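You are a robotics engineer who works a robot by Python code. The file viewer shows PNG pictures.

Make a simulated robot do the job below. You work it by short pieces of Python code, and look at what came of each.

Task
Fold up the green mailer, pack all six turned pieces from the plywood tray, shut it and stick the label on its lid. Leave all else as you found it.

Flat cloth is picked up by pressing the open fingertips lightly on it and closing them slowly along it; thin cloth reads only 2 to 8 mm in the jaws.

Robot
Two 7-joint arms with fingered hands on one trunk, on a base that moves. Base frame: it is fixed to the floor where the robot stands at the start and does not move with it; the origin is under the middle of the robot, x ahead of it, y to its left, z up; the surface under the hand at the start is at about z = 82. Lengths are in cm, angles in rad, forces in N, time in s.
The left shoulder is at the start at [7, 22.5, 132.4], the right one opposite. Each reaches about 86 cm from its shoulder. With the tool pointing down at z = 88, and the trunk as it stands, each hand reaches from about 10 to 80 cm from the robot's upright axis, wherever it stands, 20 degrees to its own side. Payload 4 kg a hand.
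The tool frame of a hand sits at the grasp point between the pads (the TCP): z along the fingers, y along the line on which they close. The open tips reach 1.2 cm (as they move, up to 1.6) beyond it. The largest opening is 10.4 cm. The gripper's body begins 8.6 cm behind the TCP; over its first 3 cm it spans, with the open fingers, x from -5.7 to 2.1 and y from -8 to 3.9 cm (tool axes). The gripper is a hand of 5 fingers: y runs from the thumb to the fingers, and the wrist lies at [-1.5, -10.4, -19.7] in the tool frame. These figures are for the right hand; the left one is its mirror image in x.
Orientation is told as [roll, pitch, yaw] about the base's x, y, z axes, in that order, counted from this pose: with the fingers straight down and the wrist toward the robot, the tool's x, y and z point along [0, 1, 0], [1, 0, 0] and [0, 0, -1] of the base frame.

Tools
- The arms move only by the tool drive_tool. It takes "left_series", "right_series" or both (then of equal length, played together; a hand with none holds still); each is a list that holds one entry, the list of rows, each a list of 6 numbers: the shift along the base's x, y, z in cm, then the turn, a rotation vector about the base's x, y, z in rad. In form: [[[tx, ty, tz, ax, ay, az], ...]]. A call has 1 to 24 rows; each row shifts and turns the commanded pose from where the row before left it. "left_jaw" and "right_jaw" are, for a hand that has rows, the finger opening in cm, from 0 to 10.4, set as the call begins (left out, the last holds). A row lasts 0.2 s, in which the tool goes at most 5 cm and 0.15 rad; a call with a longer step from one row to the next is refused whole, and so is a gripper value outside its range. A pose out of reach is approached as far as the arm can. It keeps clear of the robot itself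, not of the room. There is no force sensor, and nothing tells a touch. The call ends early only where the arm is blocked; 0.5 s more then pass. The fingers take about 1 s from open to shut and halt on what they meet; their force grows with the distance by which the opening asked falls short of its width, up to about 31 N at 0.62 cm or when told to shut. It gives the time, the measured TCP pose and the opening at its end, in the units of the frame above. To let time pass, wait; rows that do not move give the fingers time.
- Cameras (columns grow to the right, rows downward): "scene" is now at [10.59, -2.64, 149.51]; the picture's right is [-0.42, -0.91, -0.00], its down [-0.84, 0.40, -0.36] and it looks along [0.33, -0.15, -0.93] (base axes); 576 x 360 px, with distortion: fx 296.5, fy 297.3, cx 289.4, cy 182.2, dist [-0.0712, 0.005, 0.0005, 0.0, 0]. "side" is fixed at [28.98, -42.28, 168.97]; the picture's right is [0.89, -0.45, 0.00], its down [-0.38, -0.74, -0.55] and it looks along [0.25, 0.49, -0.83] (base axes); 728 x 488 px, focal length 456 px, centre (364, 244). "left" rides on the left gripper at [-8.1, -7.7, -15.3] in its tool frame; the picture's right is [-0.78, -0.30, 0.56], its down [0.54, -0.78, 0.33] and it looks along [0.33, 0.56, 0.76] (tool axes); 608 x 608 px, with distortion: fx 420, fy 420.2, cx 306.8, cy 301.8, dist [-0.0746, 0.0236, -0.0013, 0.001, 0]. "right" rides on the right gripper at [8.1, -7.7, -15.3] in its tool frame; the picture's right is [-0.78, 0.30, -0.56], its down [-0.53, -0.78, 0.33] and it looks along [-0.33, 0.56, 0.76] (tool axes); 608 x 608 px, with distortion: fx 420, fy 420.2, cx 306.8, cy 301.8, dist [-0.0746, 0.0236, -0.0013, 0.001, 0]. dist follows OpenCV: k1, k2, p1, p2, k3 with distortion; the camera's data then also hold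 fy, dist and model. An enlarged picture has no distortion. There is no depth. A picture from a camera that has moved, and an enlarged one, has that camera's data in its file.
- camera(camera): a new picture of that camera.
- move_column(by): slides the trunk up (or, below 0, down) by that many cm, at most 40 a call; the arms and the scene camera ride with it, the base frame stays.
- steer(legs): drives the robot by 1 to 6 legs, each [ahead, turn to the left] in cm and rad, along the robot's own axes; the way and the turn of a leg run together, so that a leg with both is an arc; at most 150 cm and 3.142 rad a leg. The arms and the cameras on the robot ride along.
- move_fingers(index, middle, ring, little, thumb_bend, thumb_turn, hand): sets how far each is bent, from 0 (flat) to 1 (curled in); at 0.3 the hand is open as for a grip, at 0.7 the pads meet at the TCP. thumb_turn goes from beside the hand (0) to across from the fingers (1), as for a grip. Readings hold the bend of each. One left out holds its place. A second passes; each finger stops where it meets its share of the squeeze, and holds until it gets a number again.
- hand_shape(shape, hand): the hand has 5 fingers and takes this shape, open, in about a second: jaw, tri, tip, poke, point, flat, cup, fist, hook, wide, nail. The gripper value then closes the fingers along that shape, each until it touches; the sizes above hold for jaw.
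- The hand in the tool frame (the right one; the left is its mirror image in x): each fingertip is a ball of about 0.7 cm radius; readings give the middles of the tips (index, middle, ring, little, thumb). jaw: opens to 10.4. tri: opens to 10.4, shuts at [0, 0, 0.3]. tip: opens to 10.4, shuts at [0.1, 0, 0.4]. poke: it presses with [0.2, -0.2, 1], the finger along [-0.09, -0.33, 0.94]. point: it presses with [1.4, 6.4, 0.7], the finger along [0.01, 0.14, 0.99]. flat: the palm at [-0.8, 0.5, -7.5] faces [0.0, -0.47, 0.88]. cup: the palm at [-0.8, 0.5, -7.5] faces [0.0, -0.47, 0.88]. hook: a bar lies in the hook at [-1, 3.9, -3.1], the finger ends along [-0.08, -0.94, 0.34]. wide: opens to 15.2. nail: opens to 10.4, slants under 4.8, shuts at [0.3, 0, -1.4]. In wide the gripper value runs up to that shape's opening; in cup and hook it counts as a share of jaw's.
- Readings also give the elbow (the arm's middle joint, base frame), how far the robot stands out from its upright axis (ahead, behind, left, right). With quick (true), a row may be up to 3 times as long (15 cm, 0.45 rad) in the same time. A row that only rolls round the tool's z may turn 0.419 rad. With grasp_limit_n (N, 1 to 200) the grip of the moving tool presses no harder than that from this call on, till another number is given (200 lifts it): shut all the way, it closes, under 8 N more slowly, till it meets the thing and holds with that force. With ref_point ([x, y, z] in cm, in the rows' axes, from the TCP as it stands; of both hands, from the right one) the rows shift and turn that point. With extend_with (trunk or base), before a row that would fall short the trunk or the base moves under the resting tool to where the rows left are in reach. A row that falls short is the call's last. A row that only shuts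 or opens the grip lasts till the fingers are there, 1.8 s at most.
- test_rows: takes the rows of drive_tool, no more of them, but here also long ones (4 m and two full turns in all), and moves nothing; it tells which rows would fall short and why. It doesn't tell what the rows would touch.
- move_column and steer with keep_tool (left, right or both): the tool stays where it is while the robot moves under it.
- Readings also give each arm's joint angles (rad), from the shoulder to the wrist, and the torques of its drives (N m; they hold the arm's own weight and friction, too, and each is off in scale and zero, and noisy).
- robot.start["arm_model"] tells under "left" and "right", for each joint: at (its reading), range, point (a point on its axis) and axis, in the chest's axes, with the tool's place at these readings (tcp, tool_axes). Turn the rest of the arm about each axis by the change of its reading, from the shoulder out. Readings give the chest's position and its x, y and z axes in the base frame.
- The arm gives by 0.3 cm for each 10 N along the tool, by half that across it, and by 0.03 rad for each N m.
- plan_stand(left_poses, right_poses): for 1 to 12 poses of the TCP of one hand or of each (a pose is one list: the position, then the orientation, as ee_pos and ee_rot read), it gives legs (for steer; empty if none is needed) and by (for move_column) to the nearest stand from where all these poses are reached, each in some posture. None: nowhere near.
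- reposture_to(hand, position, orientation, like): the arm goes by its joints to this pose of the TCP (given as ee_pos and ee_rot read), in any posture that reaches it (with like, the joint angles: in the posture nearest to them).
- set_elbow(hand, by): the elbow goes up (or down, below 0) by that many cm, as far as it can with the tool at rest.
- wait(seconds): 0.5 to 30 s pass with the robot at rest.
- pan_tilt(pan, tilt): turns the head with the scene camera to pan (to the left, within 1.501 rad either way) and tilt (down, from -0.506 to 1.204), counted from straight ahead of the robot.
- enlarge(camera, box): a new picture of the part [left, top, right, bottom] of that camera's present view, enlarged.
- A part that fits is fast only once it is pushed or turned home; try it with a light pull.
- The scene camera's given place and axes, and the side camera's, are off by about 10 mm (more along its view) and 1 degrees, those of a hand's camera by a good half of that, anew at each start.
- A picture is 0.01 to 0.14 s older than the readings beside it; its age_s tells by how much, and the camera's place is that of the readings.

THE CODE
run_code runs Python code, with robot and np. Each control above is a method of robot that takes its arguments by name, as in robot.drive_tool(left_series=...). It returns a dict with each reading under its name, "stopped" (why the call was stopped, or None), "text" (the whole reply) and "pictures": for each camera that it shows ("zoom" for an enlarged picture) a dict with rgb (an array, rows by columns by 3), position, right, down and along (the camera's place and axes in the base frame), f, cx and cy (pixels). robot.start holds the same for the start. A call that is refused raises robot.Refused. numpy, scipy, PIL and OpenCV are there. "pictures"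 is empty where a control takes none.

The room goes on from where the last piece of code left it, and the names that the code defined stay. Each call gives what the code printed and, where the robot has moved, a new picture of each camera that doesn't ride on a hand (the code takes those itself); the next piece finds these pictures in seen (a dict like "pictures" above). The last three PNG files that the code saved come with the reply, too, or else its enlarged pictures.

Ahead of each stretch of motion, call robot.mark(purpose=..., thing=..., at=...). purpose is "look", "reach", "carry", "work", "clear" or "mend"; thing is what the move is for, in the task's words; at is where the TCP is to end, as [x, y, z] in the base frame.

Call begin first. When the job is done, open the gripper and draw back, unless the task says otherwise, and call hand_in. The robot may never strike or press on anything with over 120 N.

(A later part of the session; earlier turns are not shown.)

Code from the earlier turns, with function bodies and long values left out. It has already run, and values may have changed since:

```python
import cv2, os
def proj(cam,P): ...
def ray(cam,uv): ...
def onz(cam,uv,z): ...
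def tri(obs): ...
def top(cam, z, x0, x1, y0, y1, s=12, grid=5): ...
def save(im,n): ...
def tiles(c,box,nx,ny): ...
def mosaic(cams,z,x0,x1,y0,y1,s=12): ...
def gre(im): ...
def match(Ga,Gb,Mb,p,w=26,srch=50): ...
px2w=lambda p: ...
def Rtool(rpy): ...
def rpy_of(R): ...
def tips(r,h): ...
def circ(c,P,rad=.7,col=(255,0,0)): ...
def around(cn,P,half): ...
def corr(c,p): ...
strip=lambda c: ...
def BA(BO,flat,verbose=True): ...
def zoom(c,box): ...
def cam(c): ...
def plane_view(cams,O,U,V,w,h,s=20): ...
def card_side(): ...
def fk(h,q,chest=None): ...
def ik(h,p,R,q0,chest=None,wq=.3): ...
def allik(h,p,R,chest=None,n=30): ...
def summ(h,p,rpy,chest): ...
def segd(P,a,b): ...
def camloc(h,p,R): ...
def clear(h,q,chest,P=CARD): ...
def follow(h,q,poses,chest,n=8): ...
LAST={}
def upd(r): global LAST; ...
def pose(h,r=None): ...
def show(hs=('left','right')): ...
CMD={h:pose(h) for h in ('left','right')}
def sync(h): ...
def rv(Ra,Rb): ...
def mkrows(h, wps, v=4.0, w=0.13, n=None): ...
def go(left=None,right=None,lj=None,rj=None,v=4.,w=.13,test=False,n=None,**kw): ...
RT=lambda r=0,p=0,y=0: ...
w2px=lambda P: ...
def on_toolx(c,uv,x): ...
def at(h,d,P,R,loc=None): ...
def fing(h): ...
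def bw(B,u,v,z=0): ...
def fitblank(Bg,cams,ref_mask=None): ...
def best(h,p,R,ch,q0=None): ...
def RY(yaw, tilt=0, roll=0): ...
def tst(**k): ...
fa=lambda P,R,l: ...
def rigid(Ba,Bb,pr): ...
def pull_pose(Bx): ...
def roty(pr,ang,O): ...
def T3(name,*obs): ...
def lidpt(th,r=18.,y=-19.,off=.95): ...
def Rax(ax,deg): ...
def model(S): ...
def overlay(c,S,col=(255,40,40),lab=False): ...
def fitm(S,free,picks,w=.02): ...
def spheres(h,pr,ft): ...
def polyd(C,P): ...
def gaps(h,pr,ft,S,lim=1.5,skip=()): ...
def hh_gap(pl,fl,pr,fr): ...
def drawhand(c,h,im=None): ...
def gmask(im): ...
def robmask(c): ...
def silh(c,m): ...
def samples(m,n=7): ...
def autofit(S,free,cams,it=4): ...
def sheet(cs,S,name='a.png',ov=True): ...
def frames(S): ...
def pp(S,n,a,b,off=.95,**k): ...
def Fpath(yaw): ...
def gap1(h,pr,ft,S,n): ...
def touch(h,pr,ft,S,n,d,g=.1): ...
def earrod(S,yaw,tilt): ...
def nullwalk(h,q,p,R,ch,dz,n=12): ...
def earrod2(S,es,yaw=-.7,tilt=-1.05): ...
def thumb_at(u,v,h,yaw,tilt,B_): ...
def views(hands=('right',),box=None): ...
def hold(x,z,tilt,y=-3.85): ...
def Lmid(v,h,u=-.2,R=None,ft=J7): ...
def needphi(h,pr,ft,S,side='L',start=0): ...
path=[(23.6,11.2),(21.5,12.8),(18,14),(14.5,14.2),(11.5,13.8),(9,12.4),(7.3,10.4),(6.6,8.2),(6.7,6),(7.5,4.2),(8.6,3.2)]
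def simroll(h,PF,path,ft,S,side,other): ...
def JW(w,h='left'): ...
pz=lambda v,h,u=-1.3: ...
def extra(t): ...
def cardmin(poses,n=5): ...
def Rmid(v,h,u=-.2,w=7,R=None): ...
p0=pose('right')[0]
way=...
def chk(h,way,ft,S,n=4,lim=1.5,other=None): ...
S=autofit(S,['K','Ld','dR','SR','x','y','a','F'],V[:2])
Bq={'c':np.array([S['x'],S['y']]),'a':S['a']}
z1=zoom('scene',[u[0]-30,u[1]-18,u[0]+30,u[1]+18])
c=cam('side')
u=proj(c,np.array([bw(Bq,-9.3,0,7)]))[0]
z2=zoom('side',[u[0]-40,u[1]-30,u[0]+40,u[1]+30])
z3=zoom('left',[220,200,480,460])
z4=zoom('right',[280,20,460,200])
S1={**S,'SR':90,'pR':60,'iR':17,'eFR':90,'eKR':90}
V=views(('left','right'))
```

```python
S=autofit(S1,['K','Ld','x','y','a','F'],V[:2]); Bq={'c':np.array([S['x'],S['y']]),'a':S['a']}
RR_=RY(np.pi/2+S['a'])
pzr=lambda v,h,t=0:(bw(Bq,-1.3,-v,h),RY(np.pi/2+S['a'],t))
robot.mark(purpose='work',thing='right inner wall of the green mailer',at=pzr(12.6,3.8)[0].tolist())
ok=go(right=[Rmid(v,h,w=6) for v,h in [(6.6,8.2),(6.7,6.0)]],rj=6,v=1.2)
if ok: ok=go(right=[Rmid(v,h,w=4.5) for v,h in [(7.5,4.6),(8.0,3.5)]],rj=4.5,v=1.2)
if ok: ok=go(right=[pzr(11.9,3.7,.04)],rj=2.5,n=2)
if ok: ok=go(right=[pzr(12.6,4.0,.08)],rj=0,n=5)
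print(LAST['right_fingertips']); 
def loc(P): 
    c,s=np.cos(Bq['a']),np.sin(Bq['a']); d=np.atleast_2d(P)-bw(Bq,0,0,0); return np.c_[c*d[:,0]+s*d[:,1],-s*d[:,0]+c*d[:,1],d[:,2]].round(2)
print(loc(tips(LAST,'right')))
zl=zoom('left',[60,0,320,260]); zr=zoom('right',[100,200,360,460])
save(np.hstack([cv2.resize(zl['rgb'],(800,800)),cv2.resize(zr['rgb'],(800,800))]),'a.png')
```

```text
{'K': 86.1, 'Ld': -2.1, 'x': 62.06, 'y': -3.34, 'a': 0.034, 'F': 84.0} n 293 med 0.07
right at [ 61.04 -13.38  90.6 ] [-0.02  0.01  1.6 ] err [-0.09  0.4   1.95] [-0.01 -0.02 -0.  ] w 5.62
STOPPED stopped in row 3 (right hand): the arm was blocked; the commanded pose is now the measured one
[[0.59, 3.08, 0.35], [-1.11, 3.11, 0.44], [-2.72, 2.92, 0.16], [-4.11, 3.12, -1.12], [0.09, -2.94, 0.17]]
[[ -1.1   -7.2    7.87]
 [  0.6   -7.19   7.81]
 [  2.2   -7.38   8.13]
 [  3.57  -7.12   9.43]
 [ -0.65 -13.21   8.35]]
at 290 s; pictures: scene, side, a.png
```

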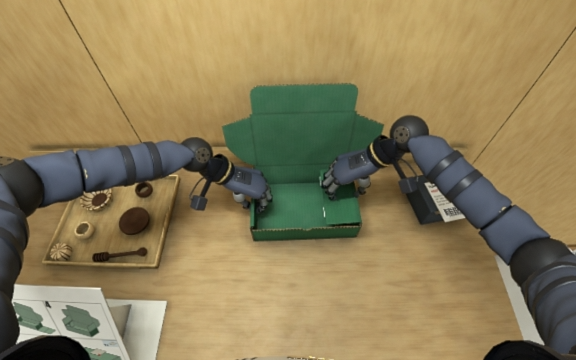

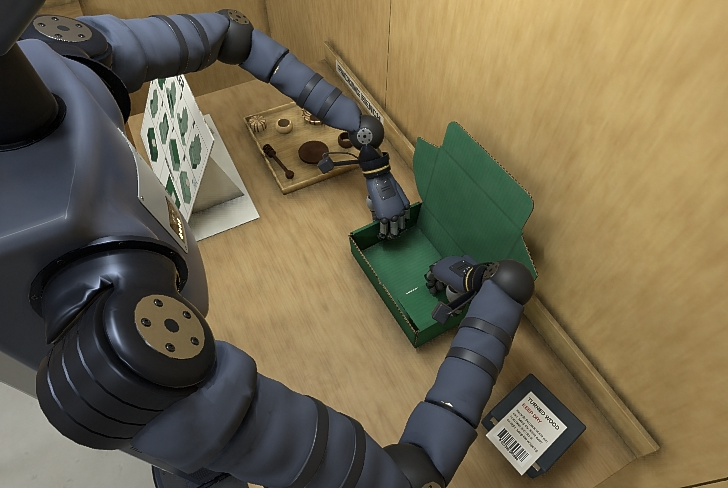

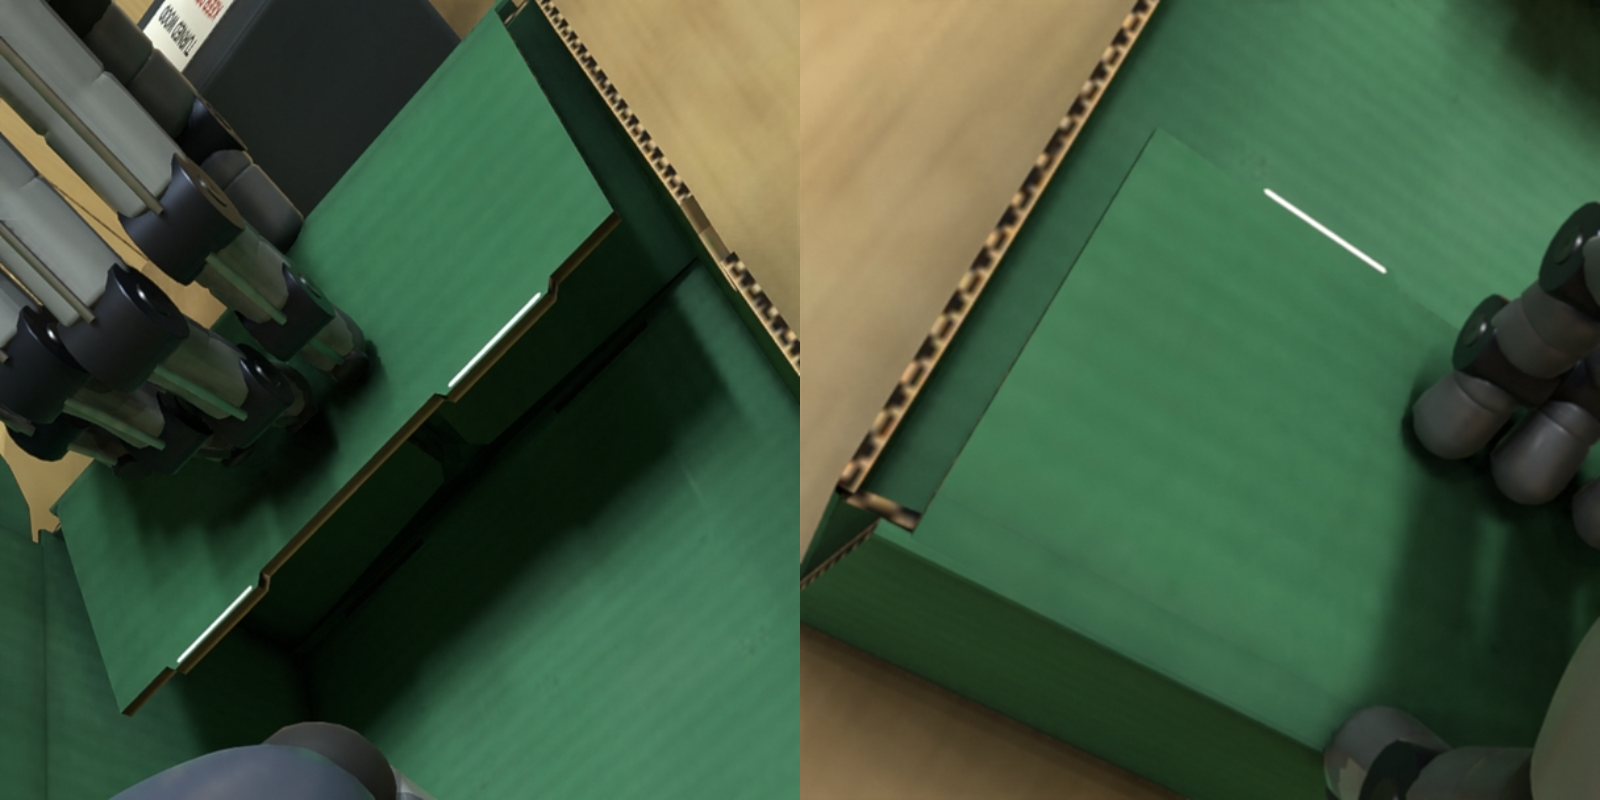

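```python
V=views(('left','right'))
S1={**S,'SR':88,'pR':92,'iR':8}
S1=autofit(S1,['K','Ld','x','y','a','F','SR'],V); sheet(V,S1)
show()
```

```text
{'K': 86.2, 'Ld': -2.3, 'x': 62.35, 'y': -3.47, 'a': 0.048, 'F': 85.9, 'SR': 89.8} n 415 med 0.08
left [60.67, 9.18, 85.96] [0.001, -0.002, -1.568] w 0.82 jaw elbow [43.98, 40.01, 120.07] q [ 1.13  0.62 -1.75  1.43  1.89 -0.67 -1.08]
right [61.87, -13.62, 90.63] [-0.021, 0.049, 1.597] w 4.77 jaw elbow [36.83, -39.11, 110.24] q [ 0.63  0.57 -0.78  1.51  1.32 -1.31 -1.06]
chest [11.7, 0.1, 132.32] card clearance 9.2 t 289.9
at 290 s; pictures: a.png, h_a.png
```

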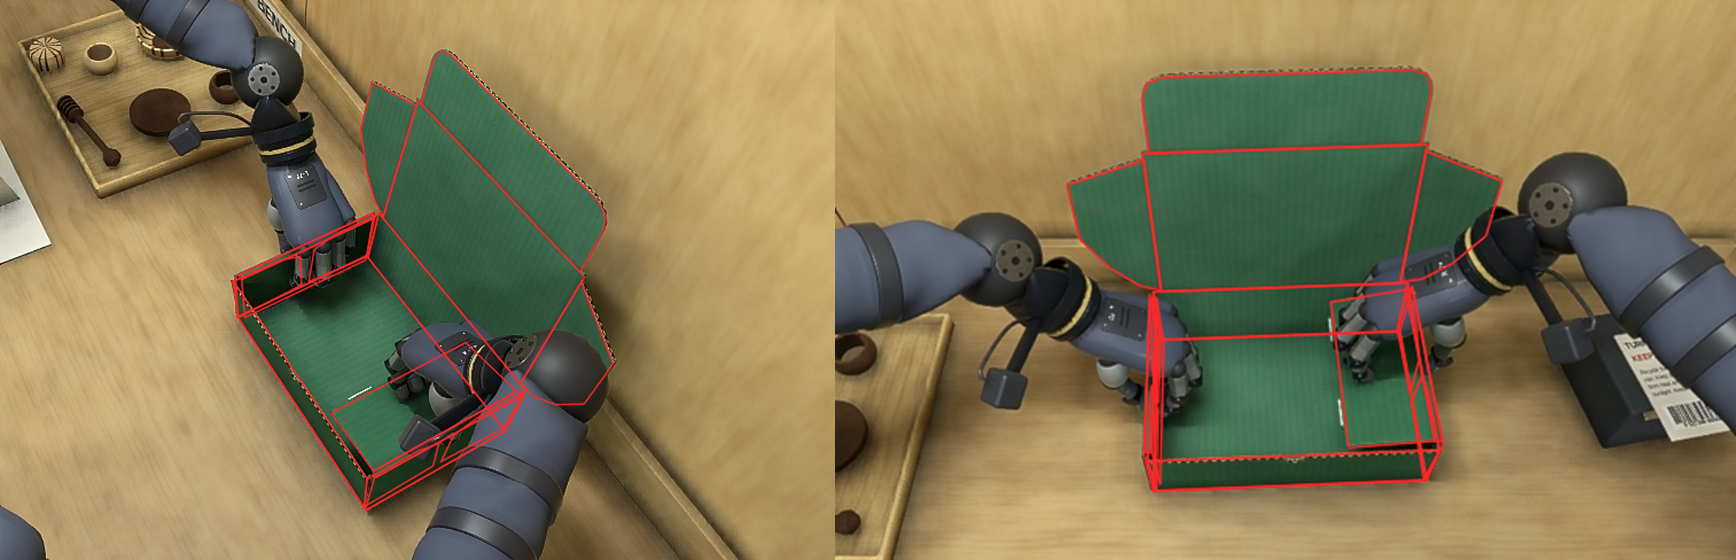

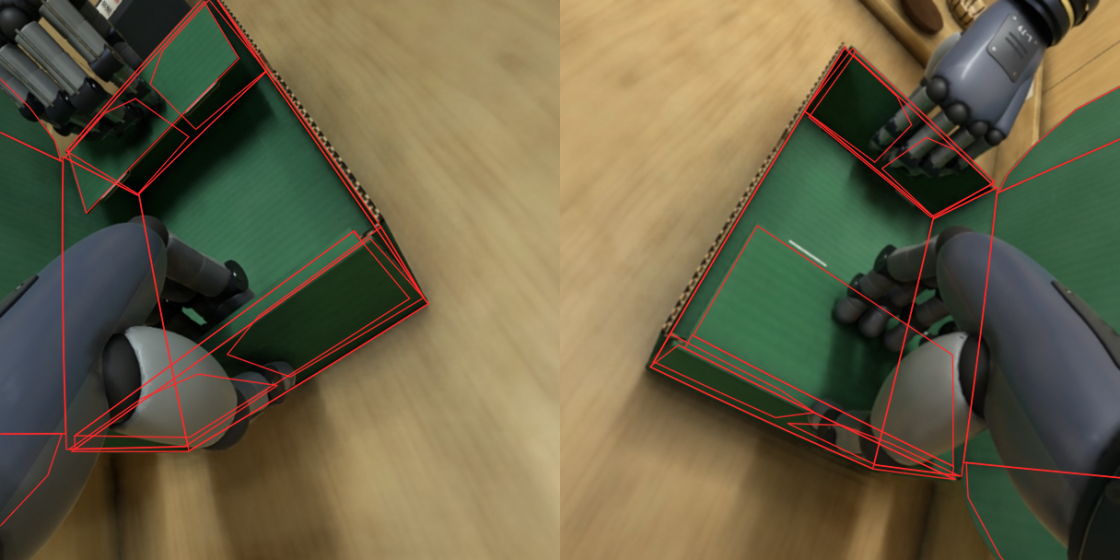

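```python
S=dict(S1); Bq={'c':np.array([S['x'],S['y']]),'a':S['a']}; RR_=RY(np.pi/2+S['a'])
sync('right')
robot.mark(purpose='mend',thing='right inner wall of the green mailer',at=Rmid(6.9,8.4,w=7.2)[0].tolist())
ok=go(right=[Rmid(6.9,8.4,w=7.2)],rj=7.2,n=3)
print(loc(tips(LAST,'right')))
th=loc(tips(LAST,'right'))[4]
if ok and th[1]<-14.6:
    robot.mark(purpose='work',thing='right inner wall of the green mailer',at=Rmid(7.4,4.6,w=7.2)[0].tolist())
    ok=go(right=[Rmid(v,h,w=7.2) for v,h in [(6.7,7.2),(6.8,6.0),(7.4,4.6)]],v=1.2)
    print(loc(tips(LAST,'right')))
    V=views(('left','right')); sheet(V,S,ov=False)
```

```text
right at [ 61.55 -14.72  90.6 ] [ 0.   -0.02  1.62] err [-0.05 -0.01 -0.45] [0.02 0.   0.  ] w 7.17
[[ -1.94  -6.86   8.08]
 [ -0.23  -6.69   8.05]
 [  1.53  -6.74   8.29]
 [  2.86  -6.77   9.66]
 [ -1.34 -15.53   7.97]]
right at [ 61.51 -15.3   86.78] [ 0.   -0.02  1.62] err [-0.11 -0.09 -0.47] [0.02 0.   0.  ] w 7.06
[[ -2.02  -7.44   4.28]
 [ -0.31  -7.55   4.17]
 [  1.45  -7.31   4.49]
 [  2.78  -7.34   5.86]
 [ -1.39 -16.1    4.13]]
at 293 s; pictures: scene, side, a.png, h_a.png
```

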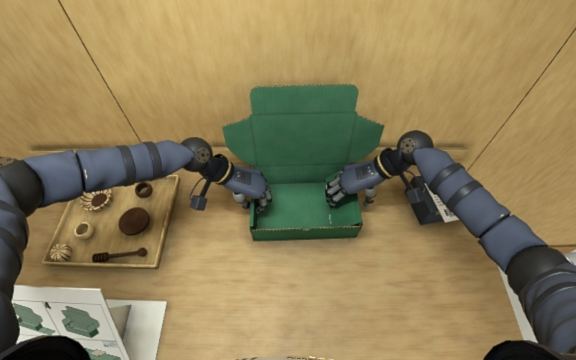

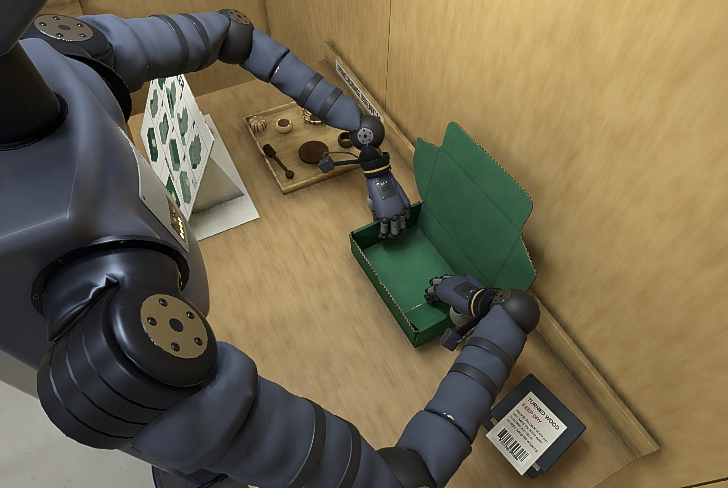

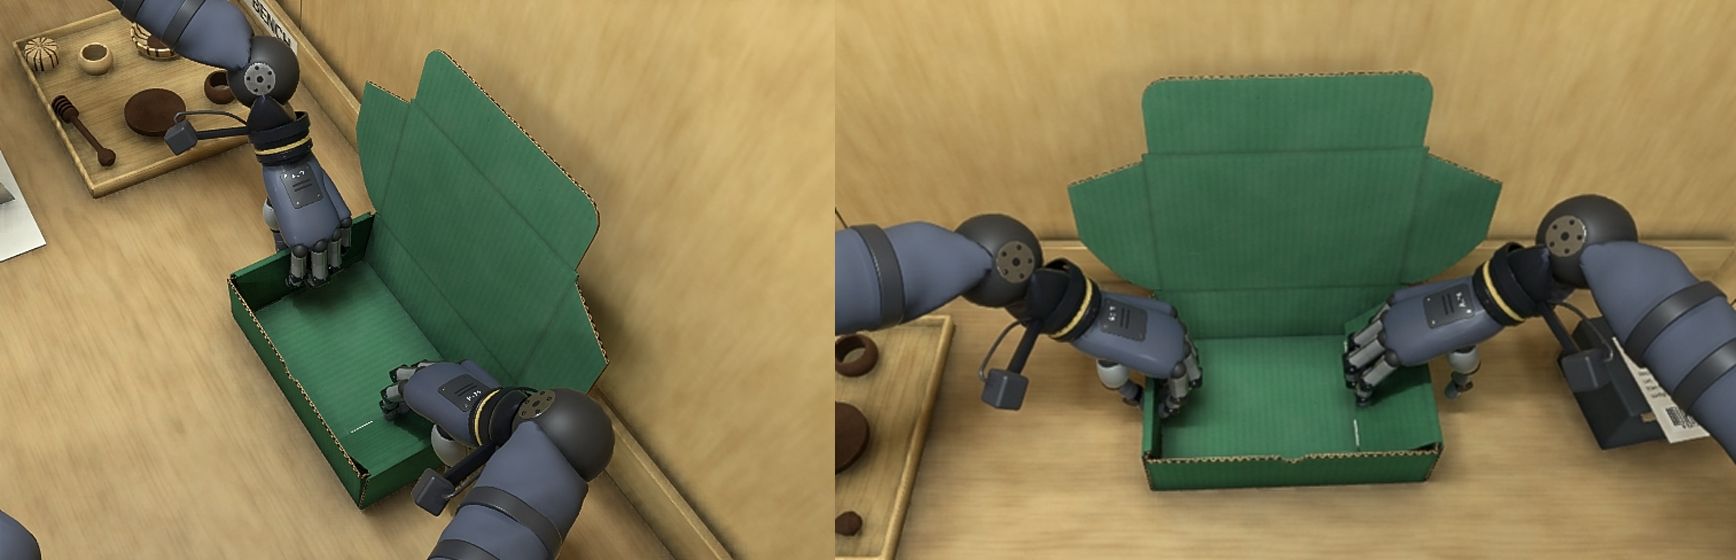

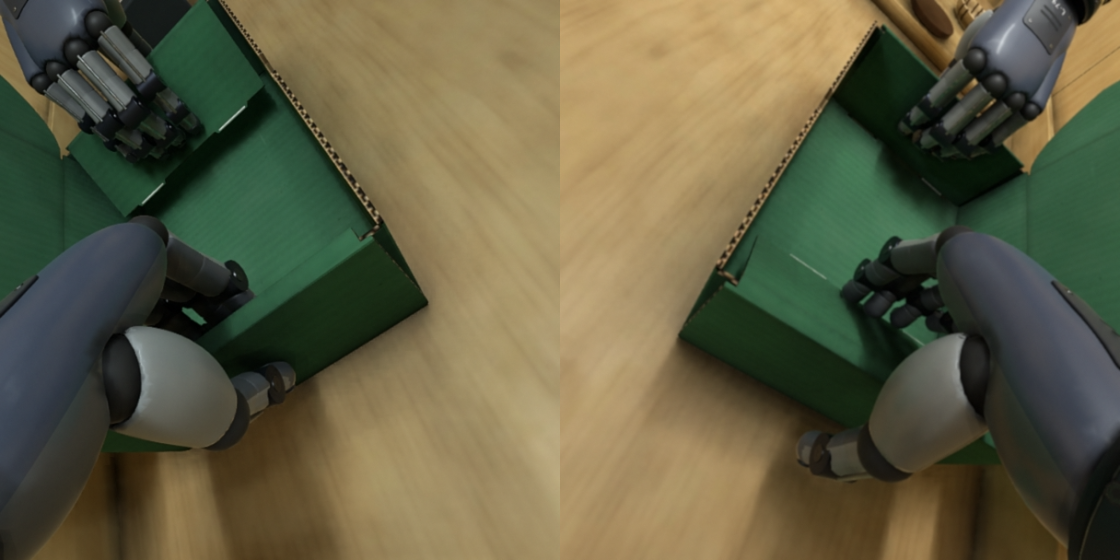

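```python
p_,R_=pose('right'); CMD['right']=(p_+[.08,.05,-.12],R_)
pzr=lambda v,h,t=0:(bw(Bq,-1.3,-v,h),RY(np.pi/2+S['a'],t))
robot.mark(purpose='work',thing='right inner wall of the green mailer',at=pzr(12.6,4.0)[0].tolist())
ok=go(right=[pzr(11.85,3.6,.02)],rj=2.7,n=3)
if ok: ok=go(right=[pzr(12.6,4.0,.09)],rj=0,n=5)
print(LAST['right_fingertips']); print(loc(tips(LAST,'right')))
zl=zoom('left',[40,0,320,280]); zr=zoom('right',[100,200,360,460])
save(np.hstack([cv2.resize(zl['rgb'],(800,800)),cv2.resize(zr['rgb'],(800,800))]),'a.png')
```

```text
right at [ 61.45 -15.19  86.06] [ 0.   -0.02  1.61] err [-0.17  0.17  0.21] [ 0.  0. -0.] w 5.2
right at [ 61.57 -16.25  86.16] [ 0.   -0.09  1.61] err [-0.08 -0.14 -0.09] [-0.  0. -0.] w 4.32
[[0.63, 3.42, 0.46], [-1.03, 3.31, 0.42], [-2.68, 3.38, -0.01], [-4.32, 4.09, -1.19], [0.14, -1.64, 0.21]]
[[ -2.01  -9.28   3.76]
 [ -0.35  -9.4    3.78]
 [  1.3   -9.38   4.21]
 [  2.95  -8.78   5.44]
 [ -1.54 -14.35   3.56]]
at 297 s; pictures: scene, side, a.png
```

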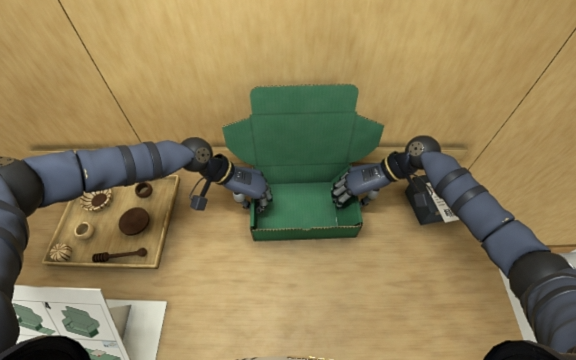

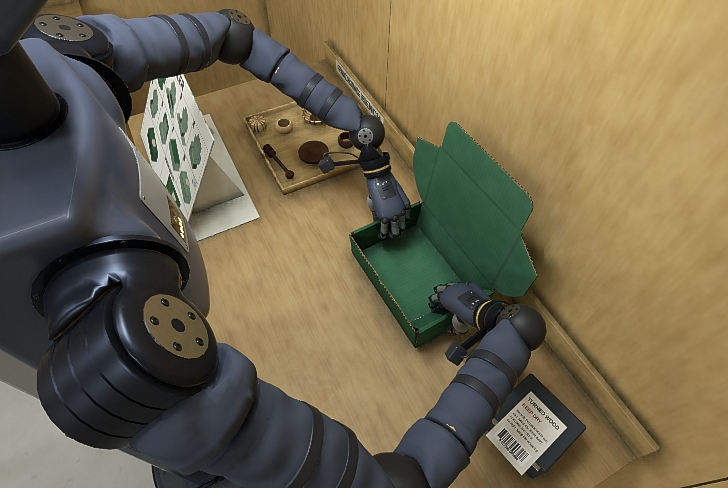

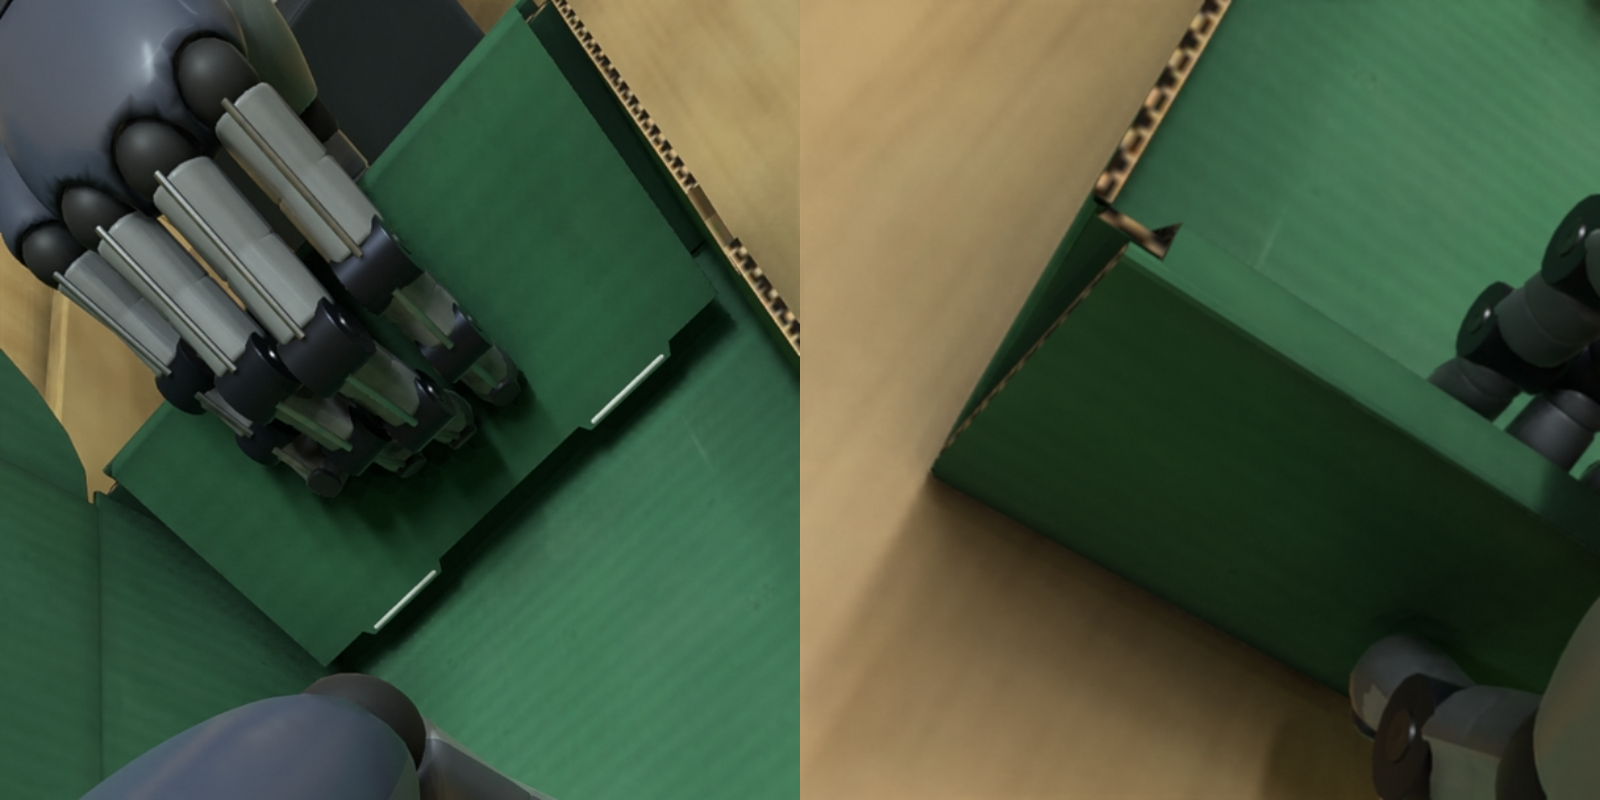

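```python
ok=go(right=[pzr(12.5,4.0,.09)],rj=0,n=4,grasp_limit_n=200)
print(LAST['right_fingertips']); print(loc(tips(LAST,'right')))
zl=zoom('left',[40,0,320,280]); zr=zoom('right',[100,200,360,460])
save(np.hstack([cv2.resize(zl['rgb'],(800,800)),cv2.resize(zr['rgb'],(800,800))]),'a.png')
```

```text
right at [ 61.56 -16.24  86.18] [ 0.   -0.09  1.61] err [-0.09 -0.23 -0.07] [-0.  0. -0.] w 3.86
[[0.56, 3.13, 0.43], [-1.1, 3.09, 0.42], [-2.71, 2.98, -0.01], [-4.32, 4.09, -1.19], [0.14, -1.56, 0.28]]
[[ -1.95  -9.57   3.78]
 [ -0.29  -9.61   3.78]
 [  1.32  -9.76   4.19]
 [  2.94  -8.77   5.45]
 [ -1.55 -14.25   3.52]]
at 298 s; pictures: scene, side, a.png
```

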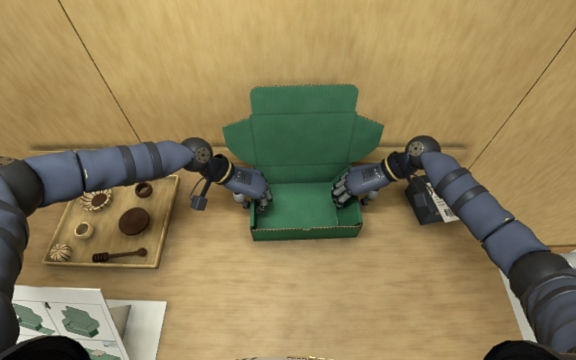

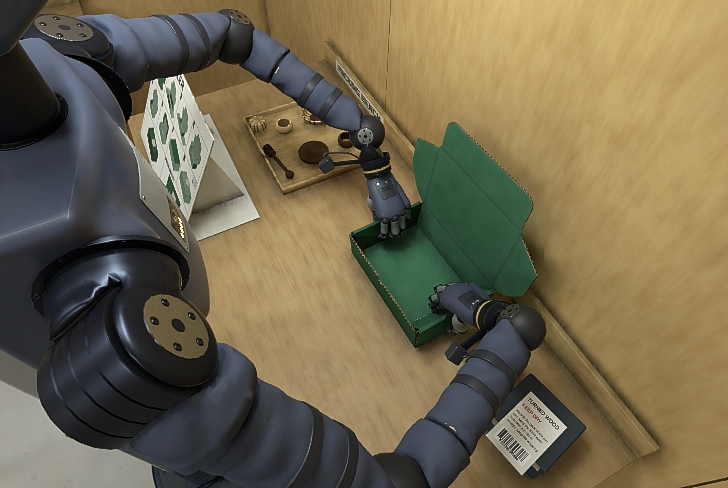

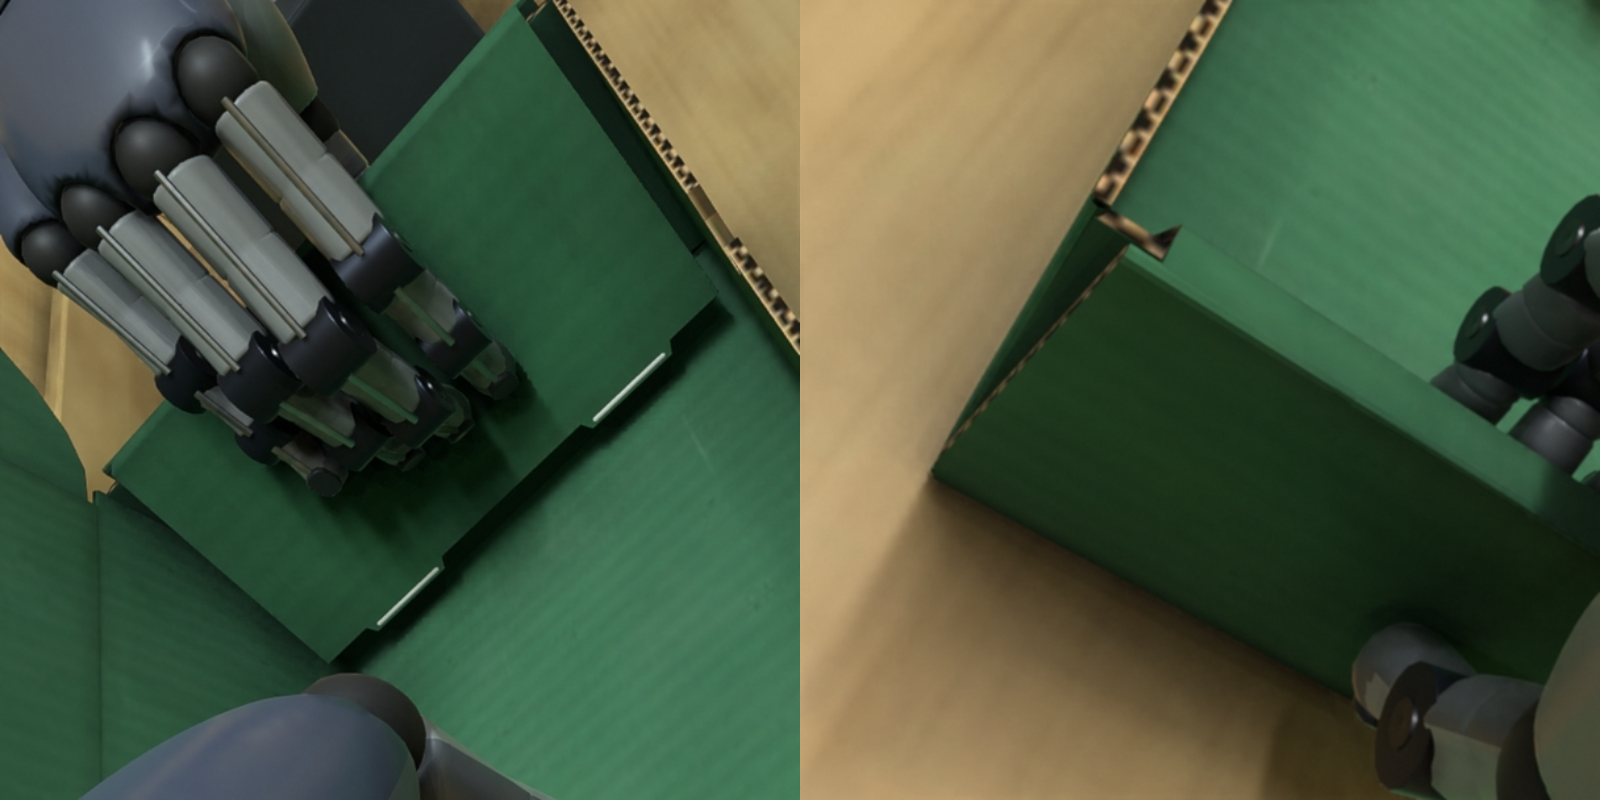

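```python
print(LAST['right_joint torques'],LAST['right_bend'])
upd(robot.wait(seconds=1.0))
print(LAST['right_width'],LAST['right_fingertips'],LAST['right_bend']); print(loc(tips(LAST,'right')))
zl=zoom('left',[40,0,320,280]); zr=zoom('right',[100,200,360,460])
save(np.hstack([cv2.resize(zl['rgb'],(800,800)),cv2.resize(zr['rgb'],(800,800))]),'a.png')
```

```text
[13.5, 6.02, 4.8, 3.75, 0.3, -0.02, -0.08] [0.52, 0.51, 0.53, 0.47, 0.62, 1.0]
3.86 [[0.56, 3.13, 0.43], [-1.1, 3.09, 0.42], [-2.71, 2.98, -0.01], [-4.32, 4.09, -1.19], [0.14, -1.56, 0.28]] [0.52, 0.52, 0.53, 0.47, 0.62, 1.0]
[[ -1.95  -9.57   3.79]
 [ -0.29  -9.61   3.79]
 [  1.32  -9.76   4.2 ]
 [  2.94  -8.77   5.46]
 [ -1.55 -14.25   3.53]]
at 299 s; pictures: scene, side, a.png
```

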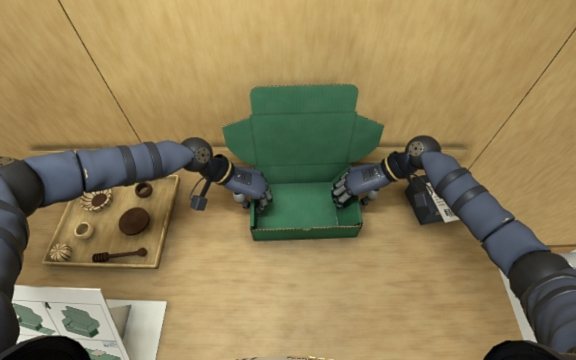

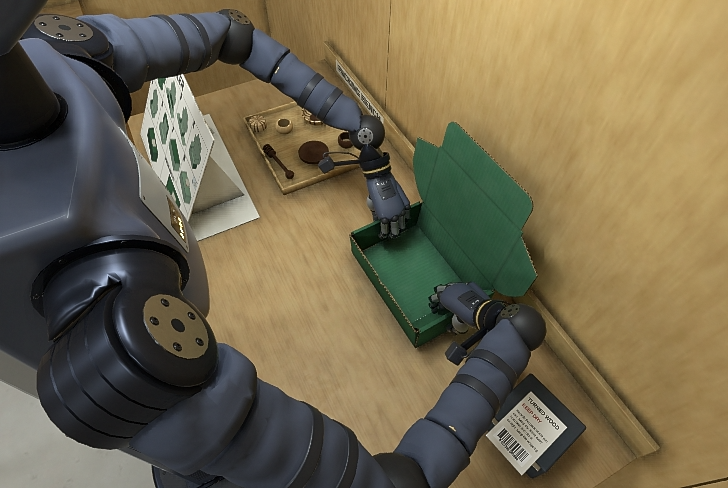

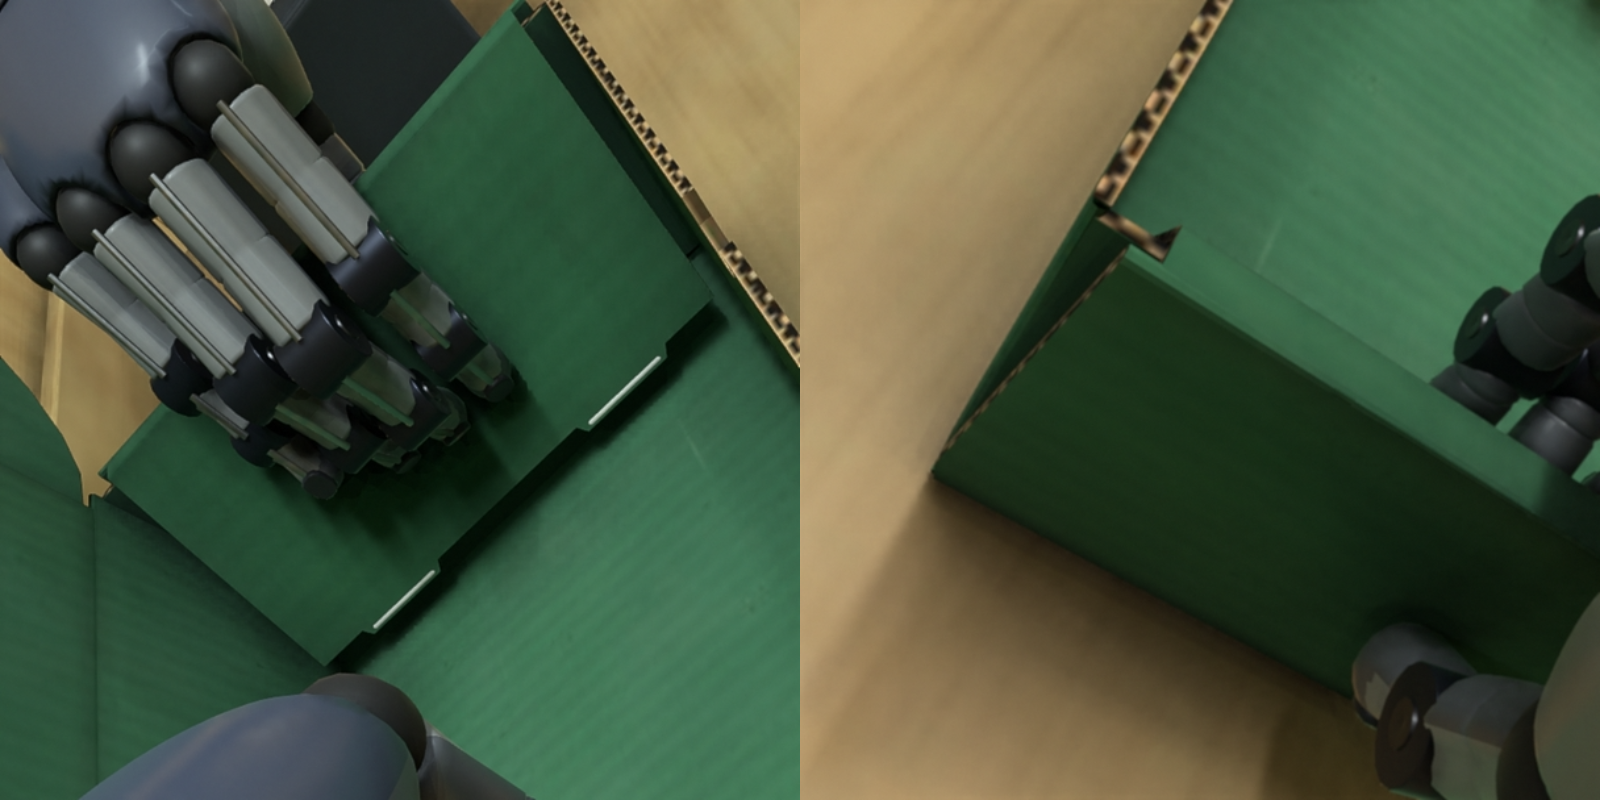

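```python
robot.mark(purpose='work',thing='right inner wall of the green mailer',at=pose('right')[0].tolist())
upd(robot.move_fingers(index=.72,middle=.72,ring=.72,little=.72,thumb_bend=.67,hand='right'))
print(LAST['right_width'],LAST['right_fingertips'],LAST['right_bend']); print(loc(tips(LAST,'right')), pose('right')[0]-CMD['right'][0])
zl=zoom('left',[40,0,320,280]); zr=zoom('right',[100,200,360,460])
save(np.hstack([cv2.resize(zl['rgb'],(800,800)),cv2.resize(zr['rgb'],(800,800))]),'a.png')
```

```text
2.13 [[0.61, 2.0, 0.51], [-1.11, 1.95, 0.5], [-3.14, 1.35, -0.18], [-4.27, 1.03, -1.2], [0.12, -1.59, 0.43]] [0.6, 0.59, 0.66, 0.69, 0.65, 1.0]
[[ -2.1  -10.41   3.66]
 [ -0.38 -10.44   3.66]
 [  1.66 -11.07   4.28]
 [  2.8  -11.45   5.26]
 [ -1.57 -13.99   3.44]] [-0.17  0.05  0.  ]
at 301 s; pictures: scene, side, a.png
```

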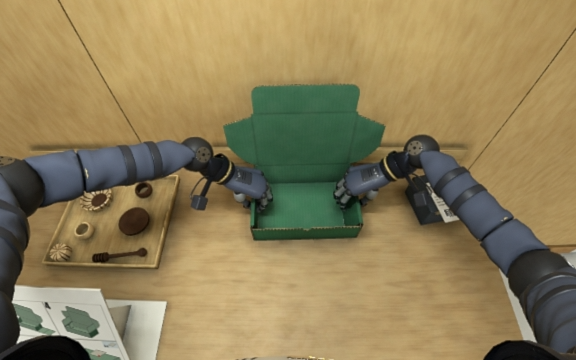

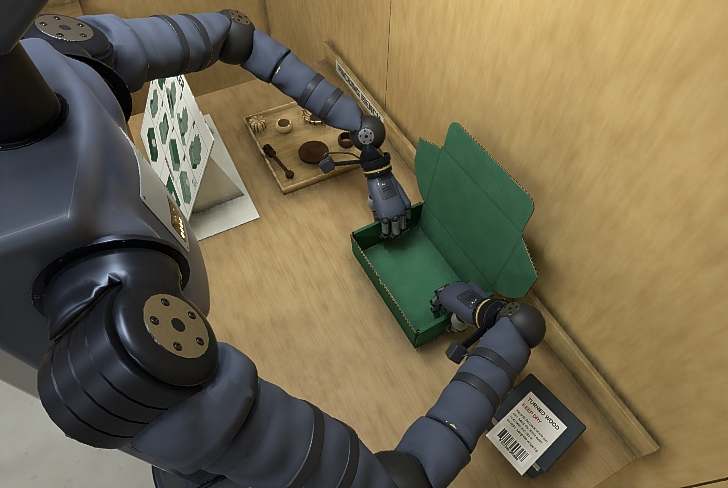

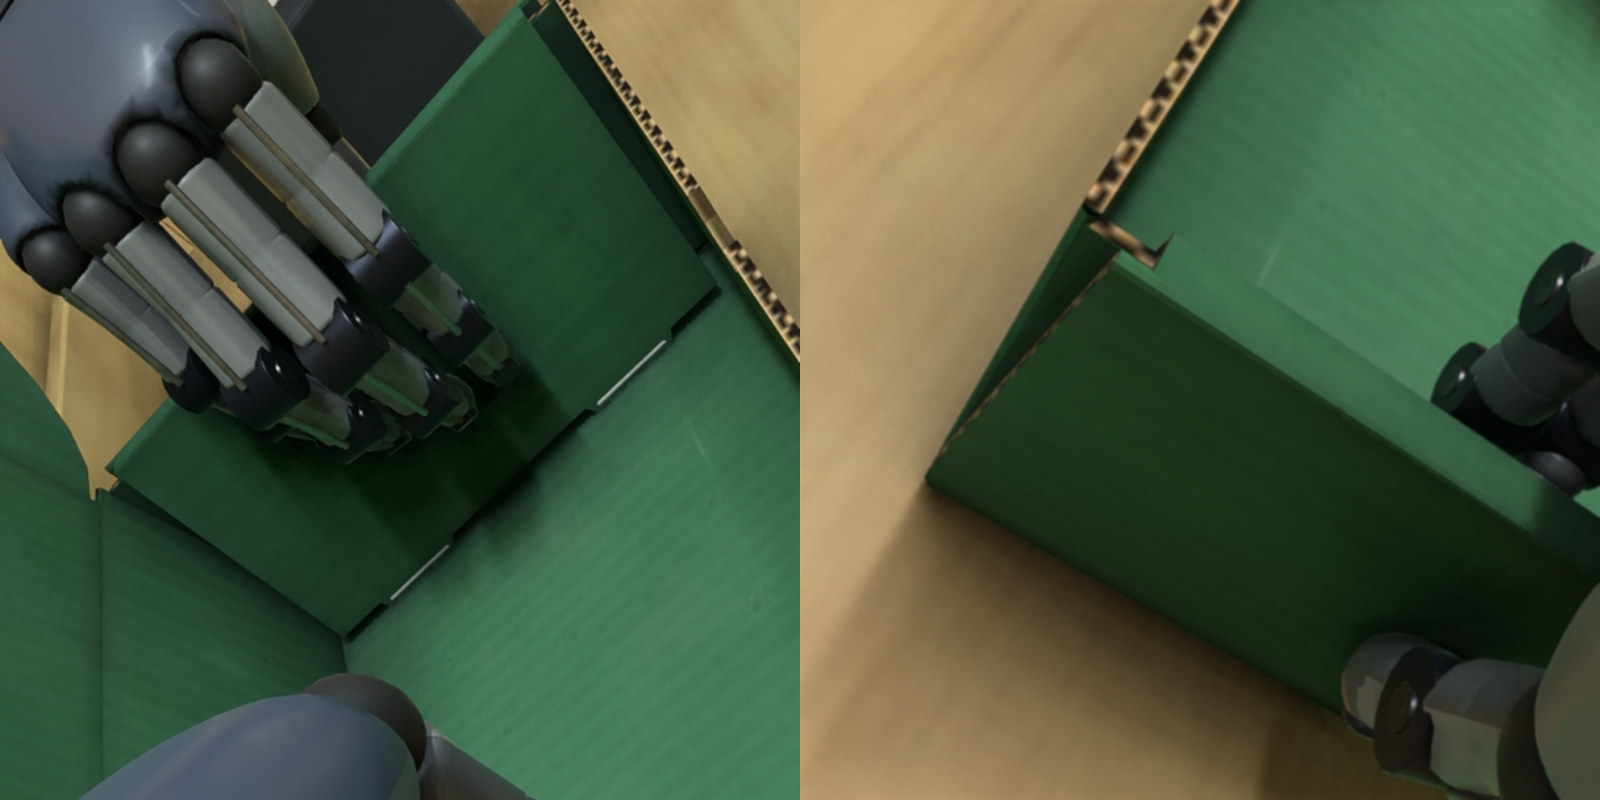

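```python
ok=go(right=[pzr(12.8,4.3,.15)],rj=0,n=5)
print(LAST['right_width'],LAST['right_fingertips'],LAST['right_bend']); print(loc(tips(LAST,'right')))
zl=zoom('left',[40,0,320,280]); zr=zoom('right',[100,200,360,460])
save(np.hstack([cv2.resize(zl['rgb'],(800,800)),cv2.resize(zr['rgb'],(800,800))]),'a.png')
```

```text
right at [ 61.46 -16.44  86.42] [ 0.   -0.14  1.62] err [-0.2  -0.13 -0.13] [-0.01 -0.    0.01] w 0.85
0.85 [[1.14, 0.86, 0.33], [-1.13, 0.99, 0.29], [-2.77, 1.03, -0.17], [-4.23, 1.15, -1.23], [0.3, -0.79, 0.06]] [0.68, 0.69, 0.69, 0.69, 0.66, 1.0]
[[ -2.65 -12.03   3.97]
 [ -0.38 -11.89   4.02]
 [  1.26 -11.9    4.48]
 [  2.72 -11.93   5.55]
 [ -1.8  -13.69   4.  ]]
at 302 s; pictures: scene, side, a.png
```

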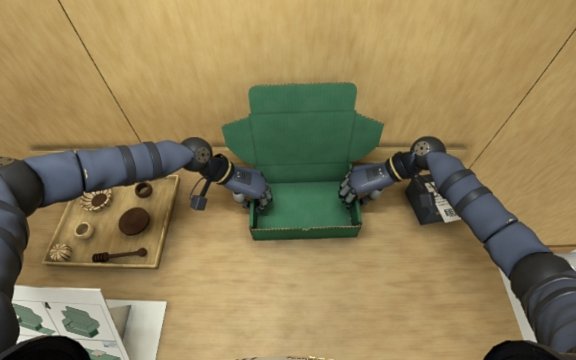

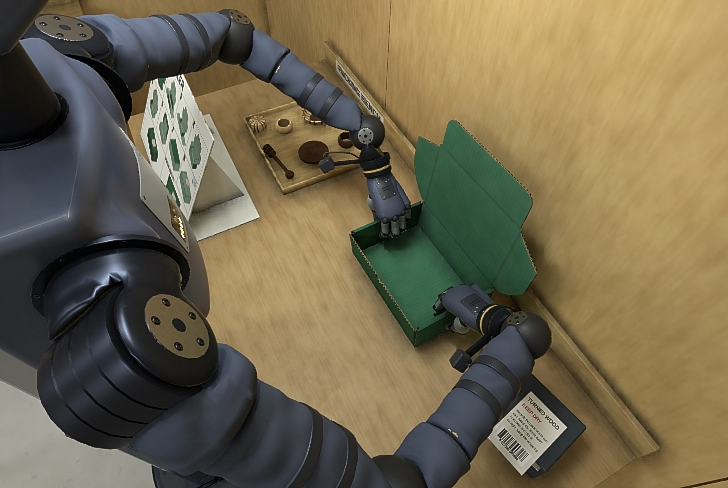

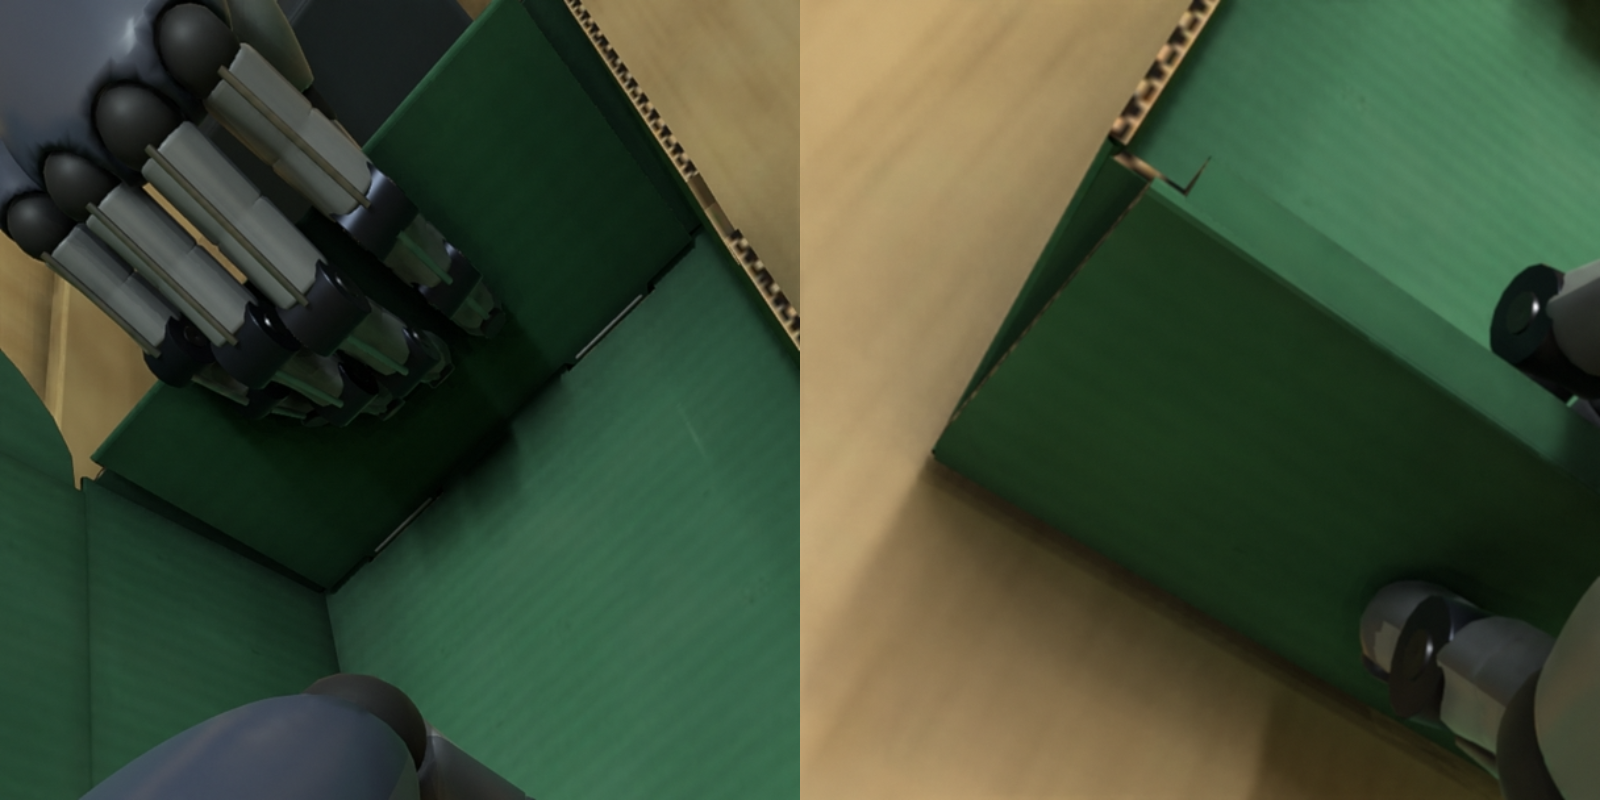

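```python
zb=zoom('left',[140,80,300,240])
robot.mark(purpose='work',thing='right inner wall of the green mailer',at=pzr(12.7,2.9)[0].tolist())
ok=go(right=[pzr(12.7,2.9,-.04)],n=4)
print(LAST['right_width'],LAST['right_fingertips'],LAST['right_bend']); print(loc(tips(LAST,'right')))
zl=zoom('left',[140,80,300,240]); zr=zoom('right',[100,200,360,460]); zr2=zoom('right',[260,20,480,240])
save(np.hstack([cv2.resize(np.clip(zb['rgb']*1.8,0,255).astype(np.uint8),(800,800)),cv2.resize(np.clip(zl['rgb']*1.8,0,255).astype(np.uint8),(800,800))]),'a.png')
save(np.hstack([cv2.resize(zr['rgb'],(800,800)),cv2.resize(np.clip(zr2['rgb']*1.6,0,255).astype(np.uint8),(800,800))]),'b.png')
```

```text
right at [ 61.59 -16.35  85.86] [-0.01  0.04  1.62] err [-0.07 -0.14  0.71] [-0.   -0.01  0.  ] w 0.8
0.8 [[0.97, 0.84, 0.21], [-1.14, 0.86, 0.2], [-2.84, 0.89, -0.11], [-4.19, 0.81, -1.3], [0.31, -0.89, 0.19]] [0.7, 0.7, 0.7, 0.71, 0.66, 1.0]
[[ -2.35 -12.01   3.36]
 [ -0.24 -11.98   3.38]
 [  1.46 -11.93   3.7 ]
 [  2.8  -11.96   4.9 ]
 [ -1.68 -13.73   3.45]]
at 303 s; pictures: scene, side, a.png, b.png
```

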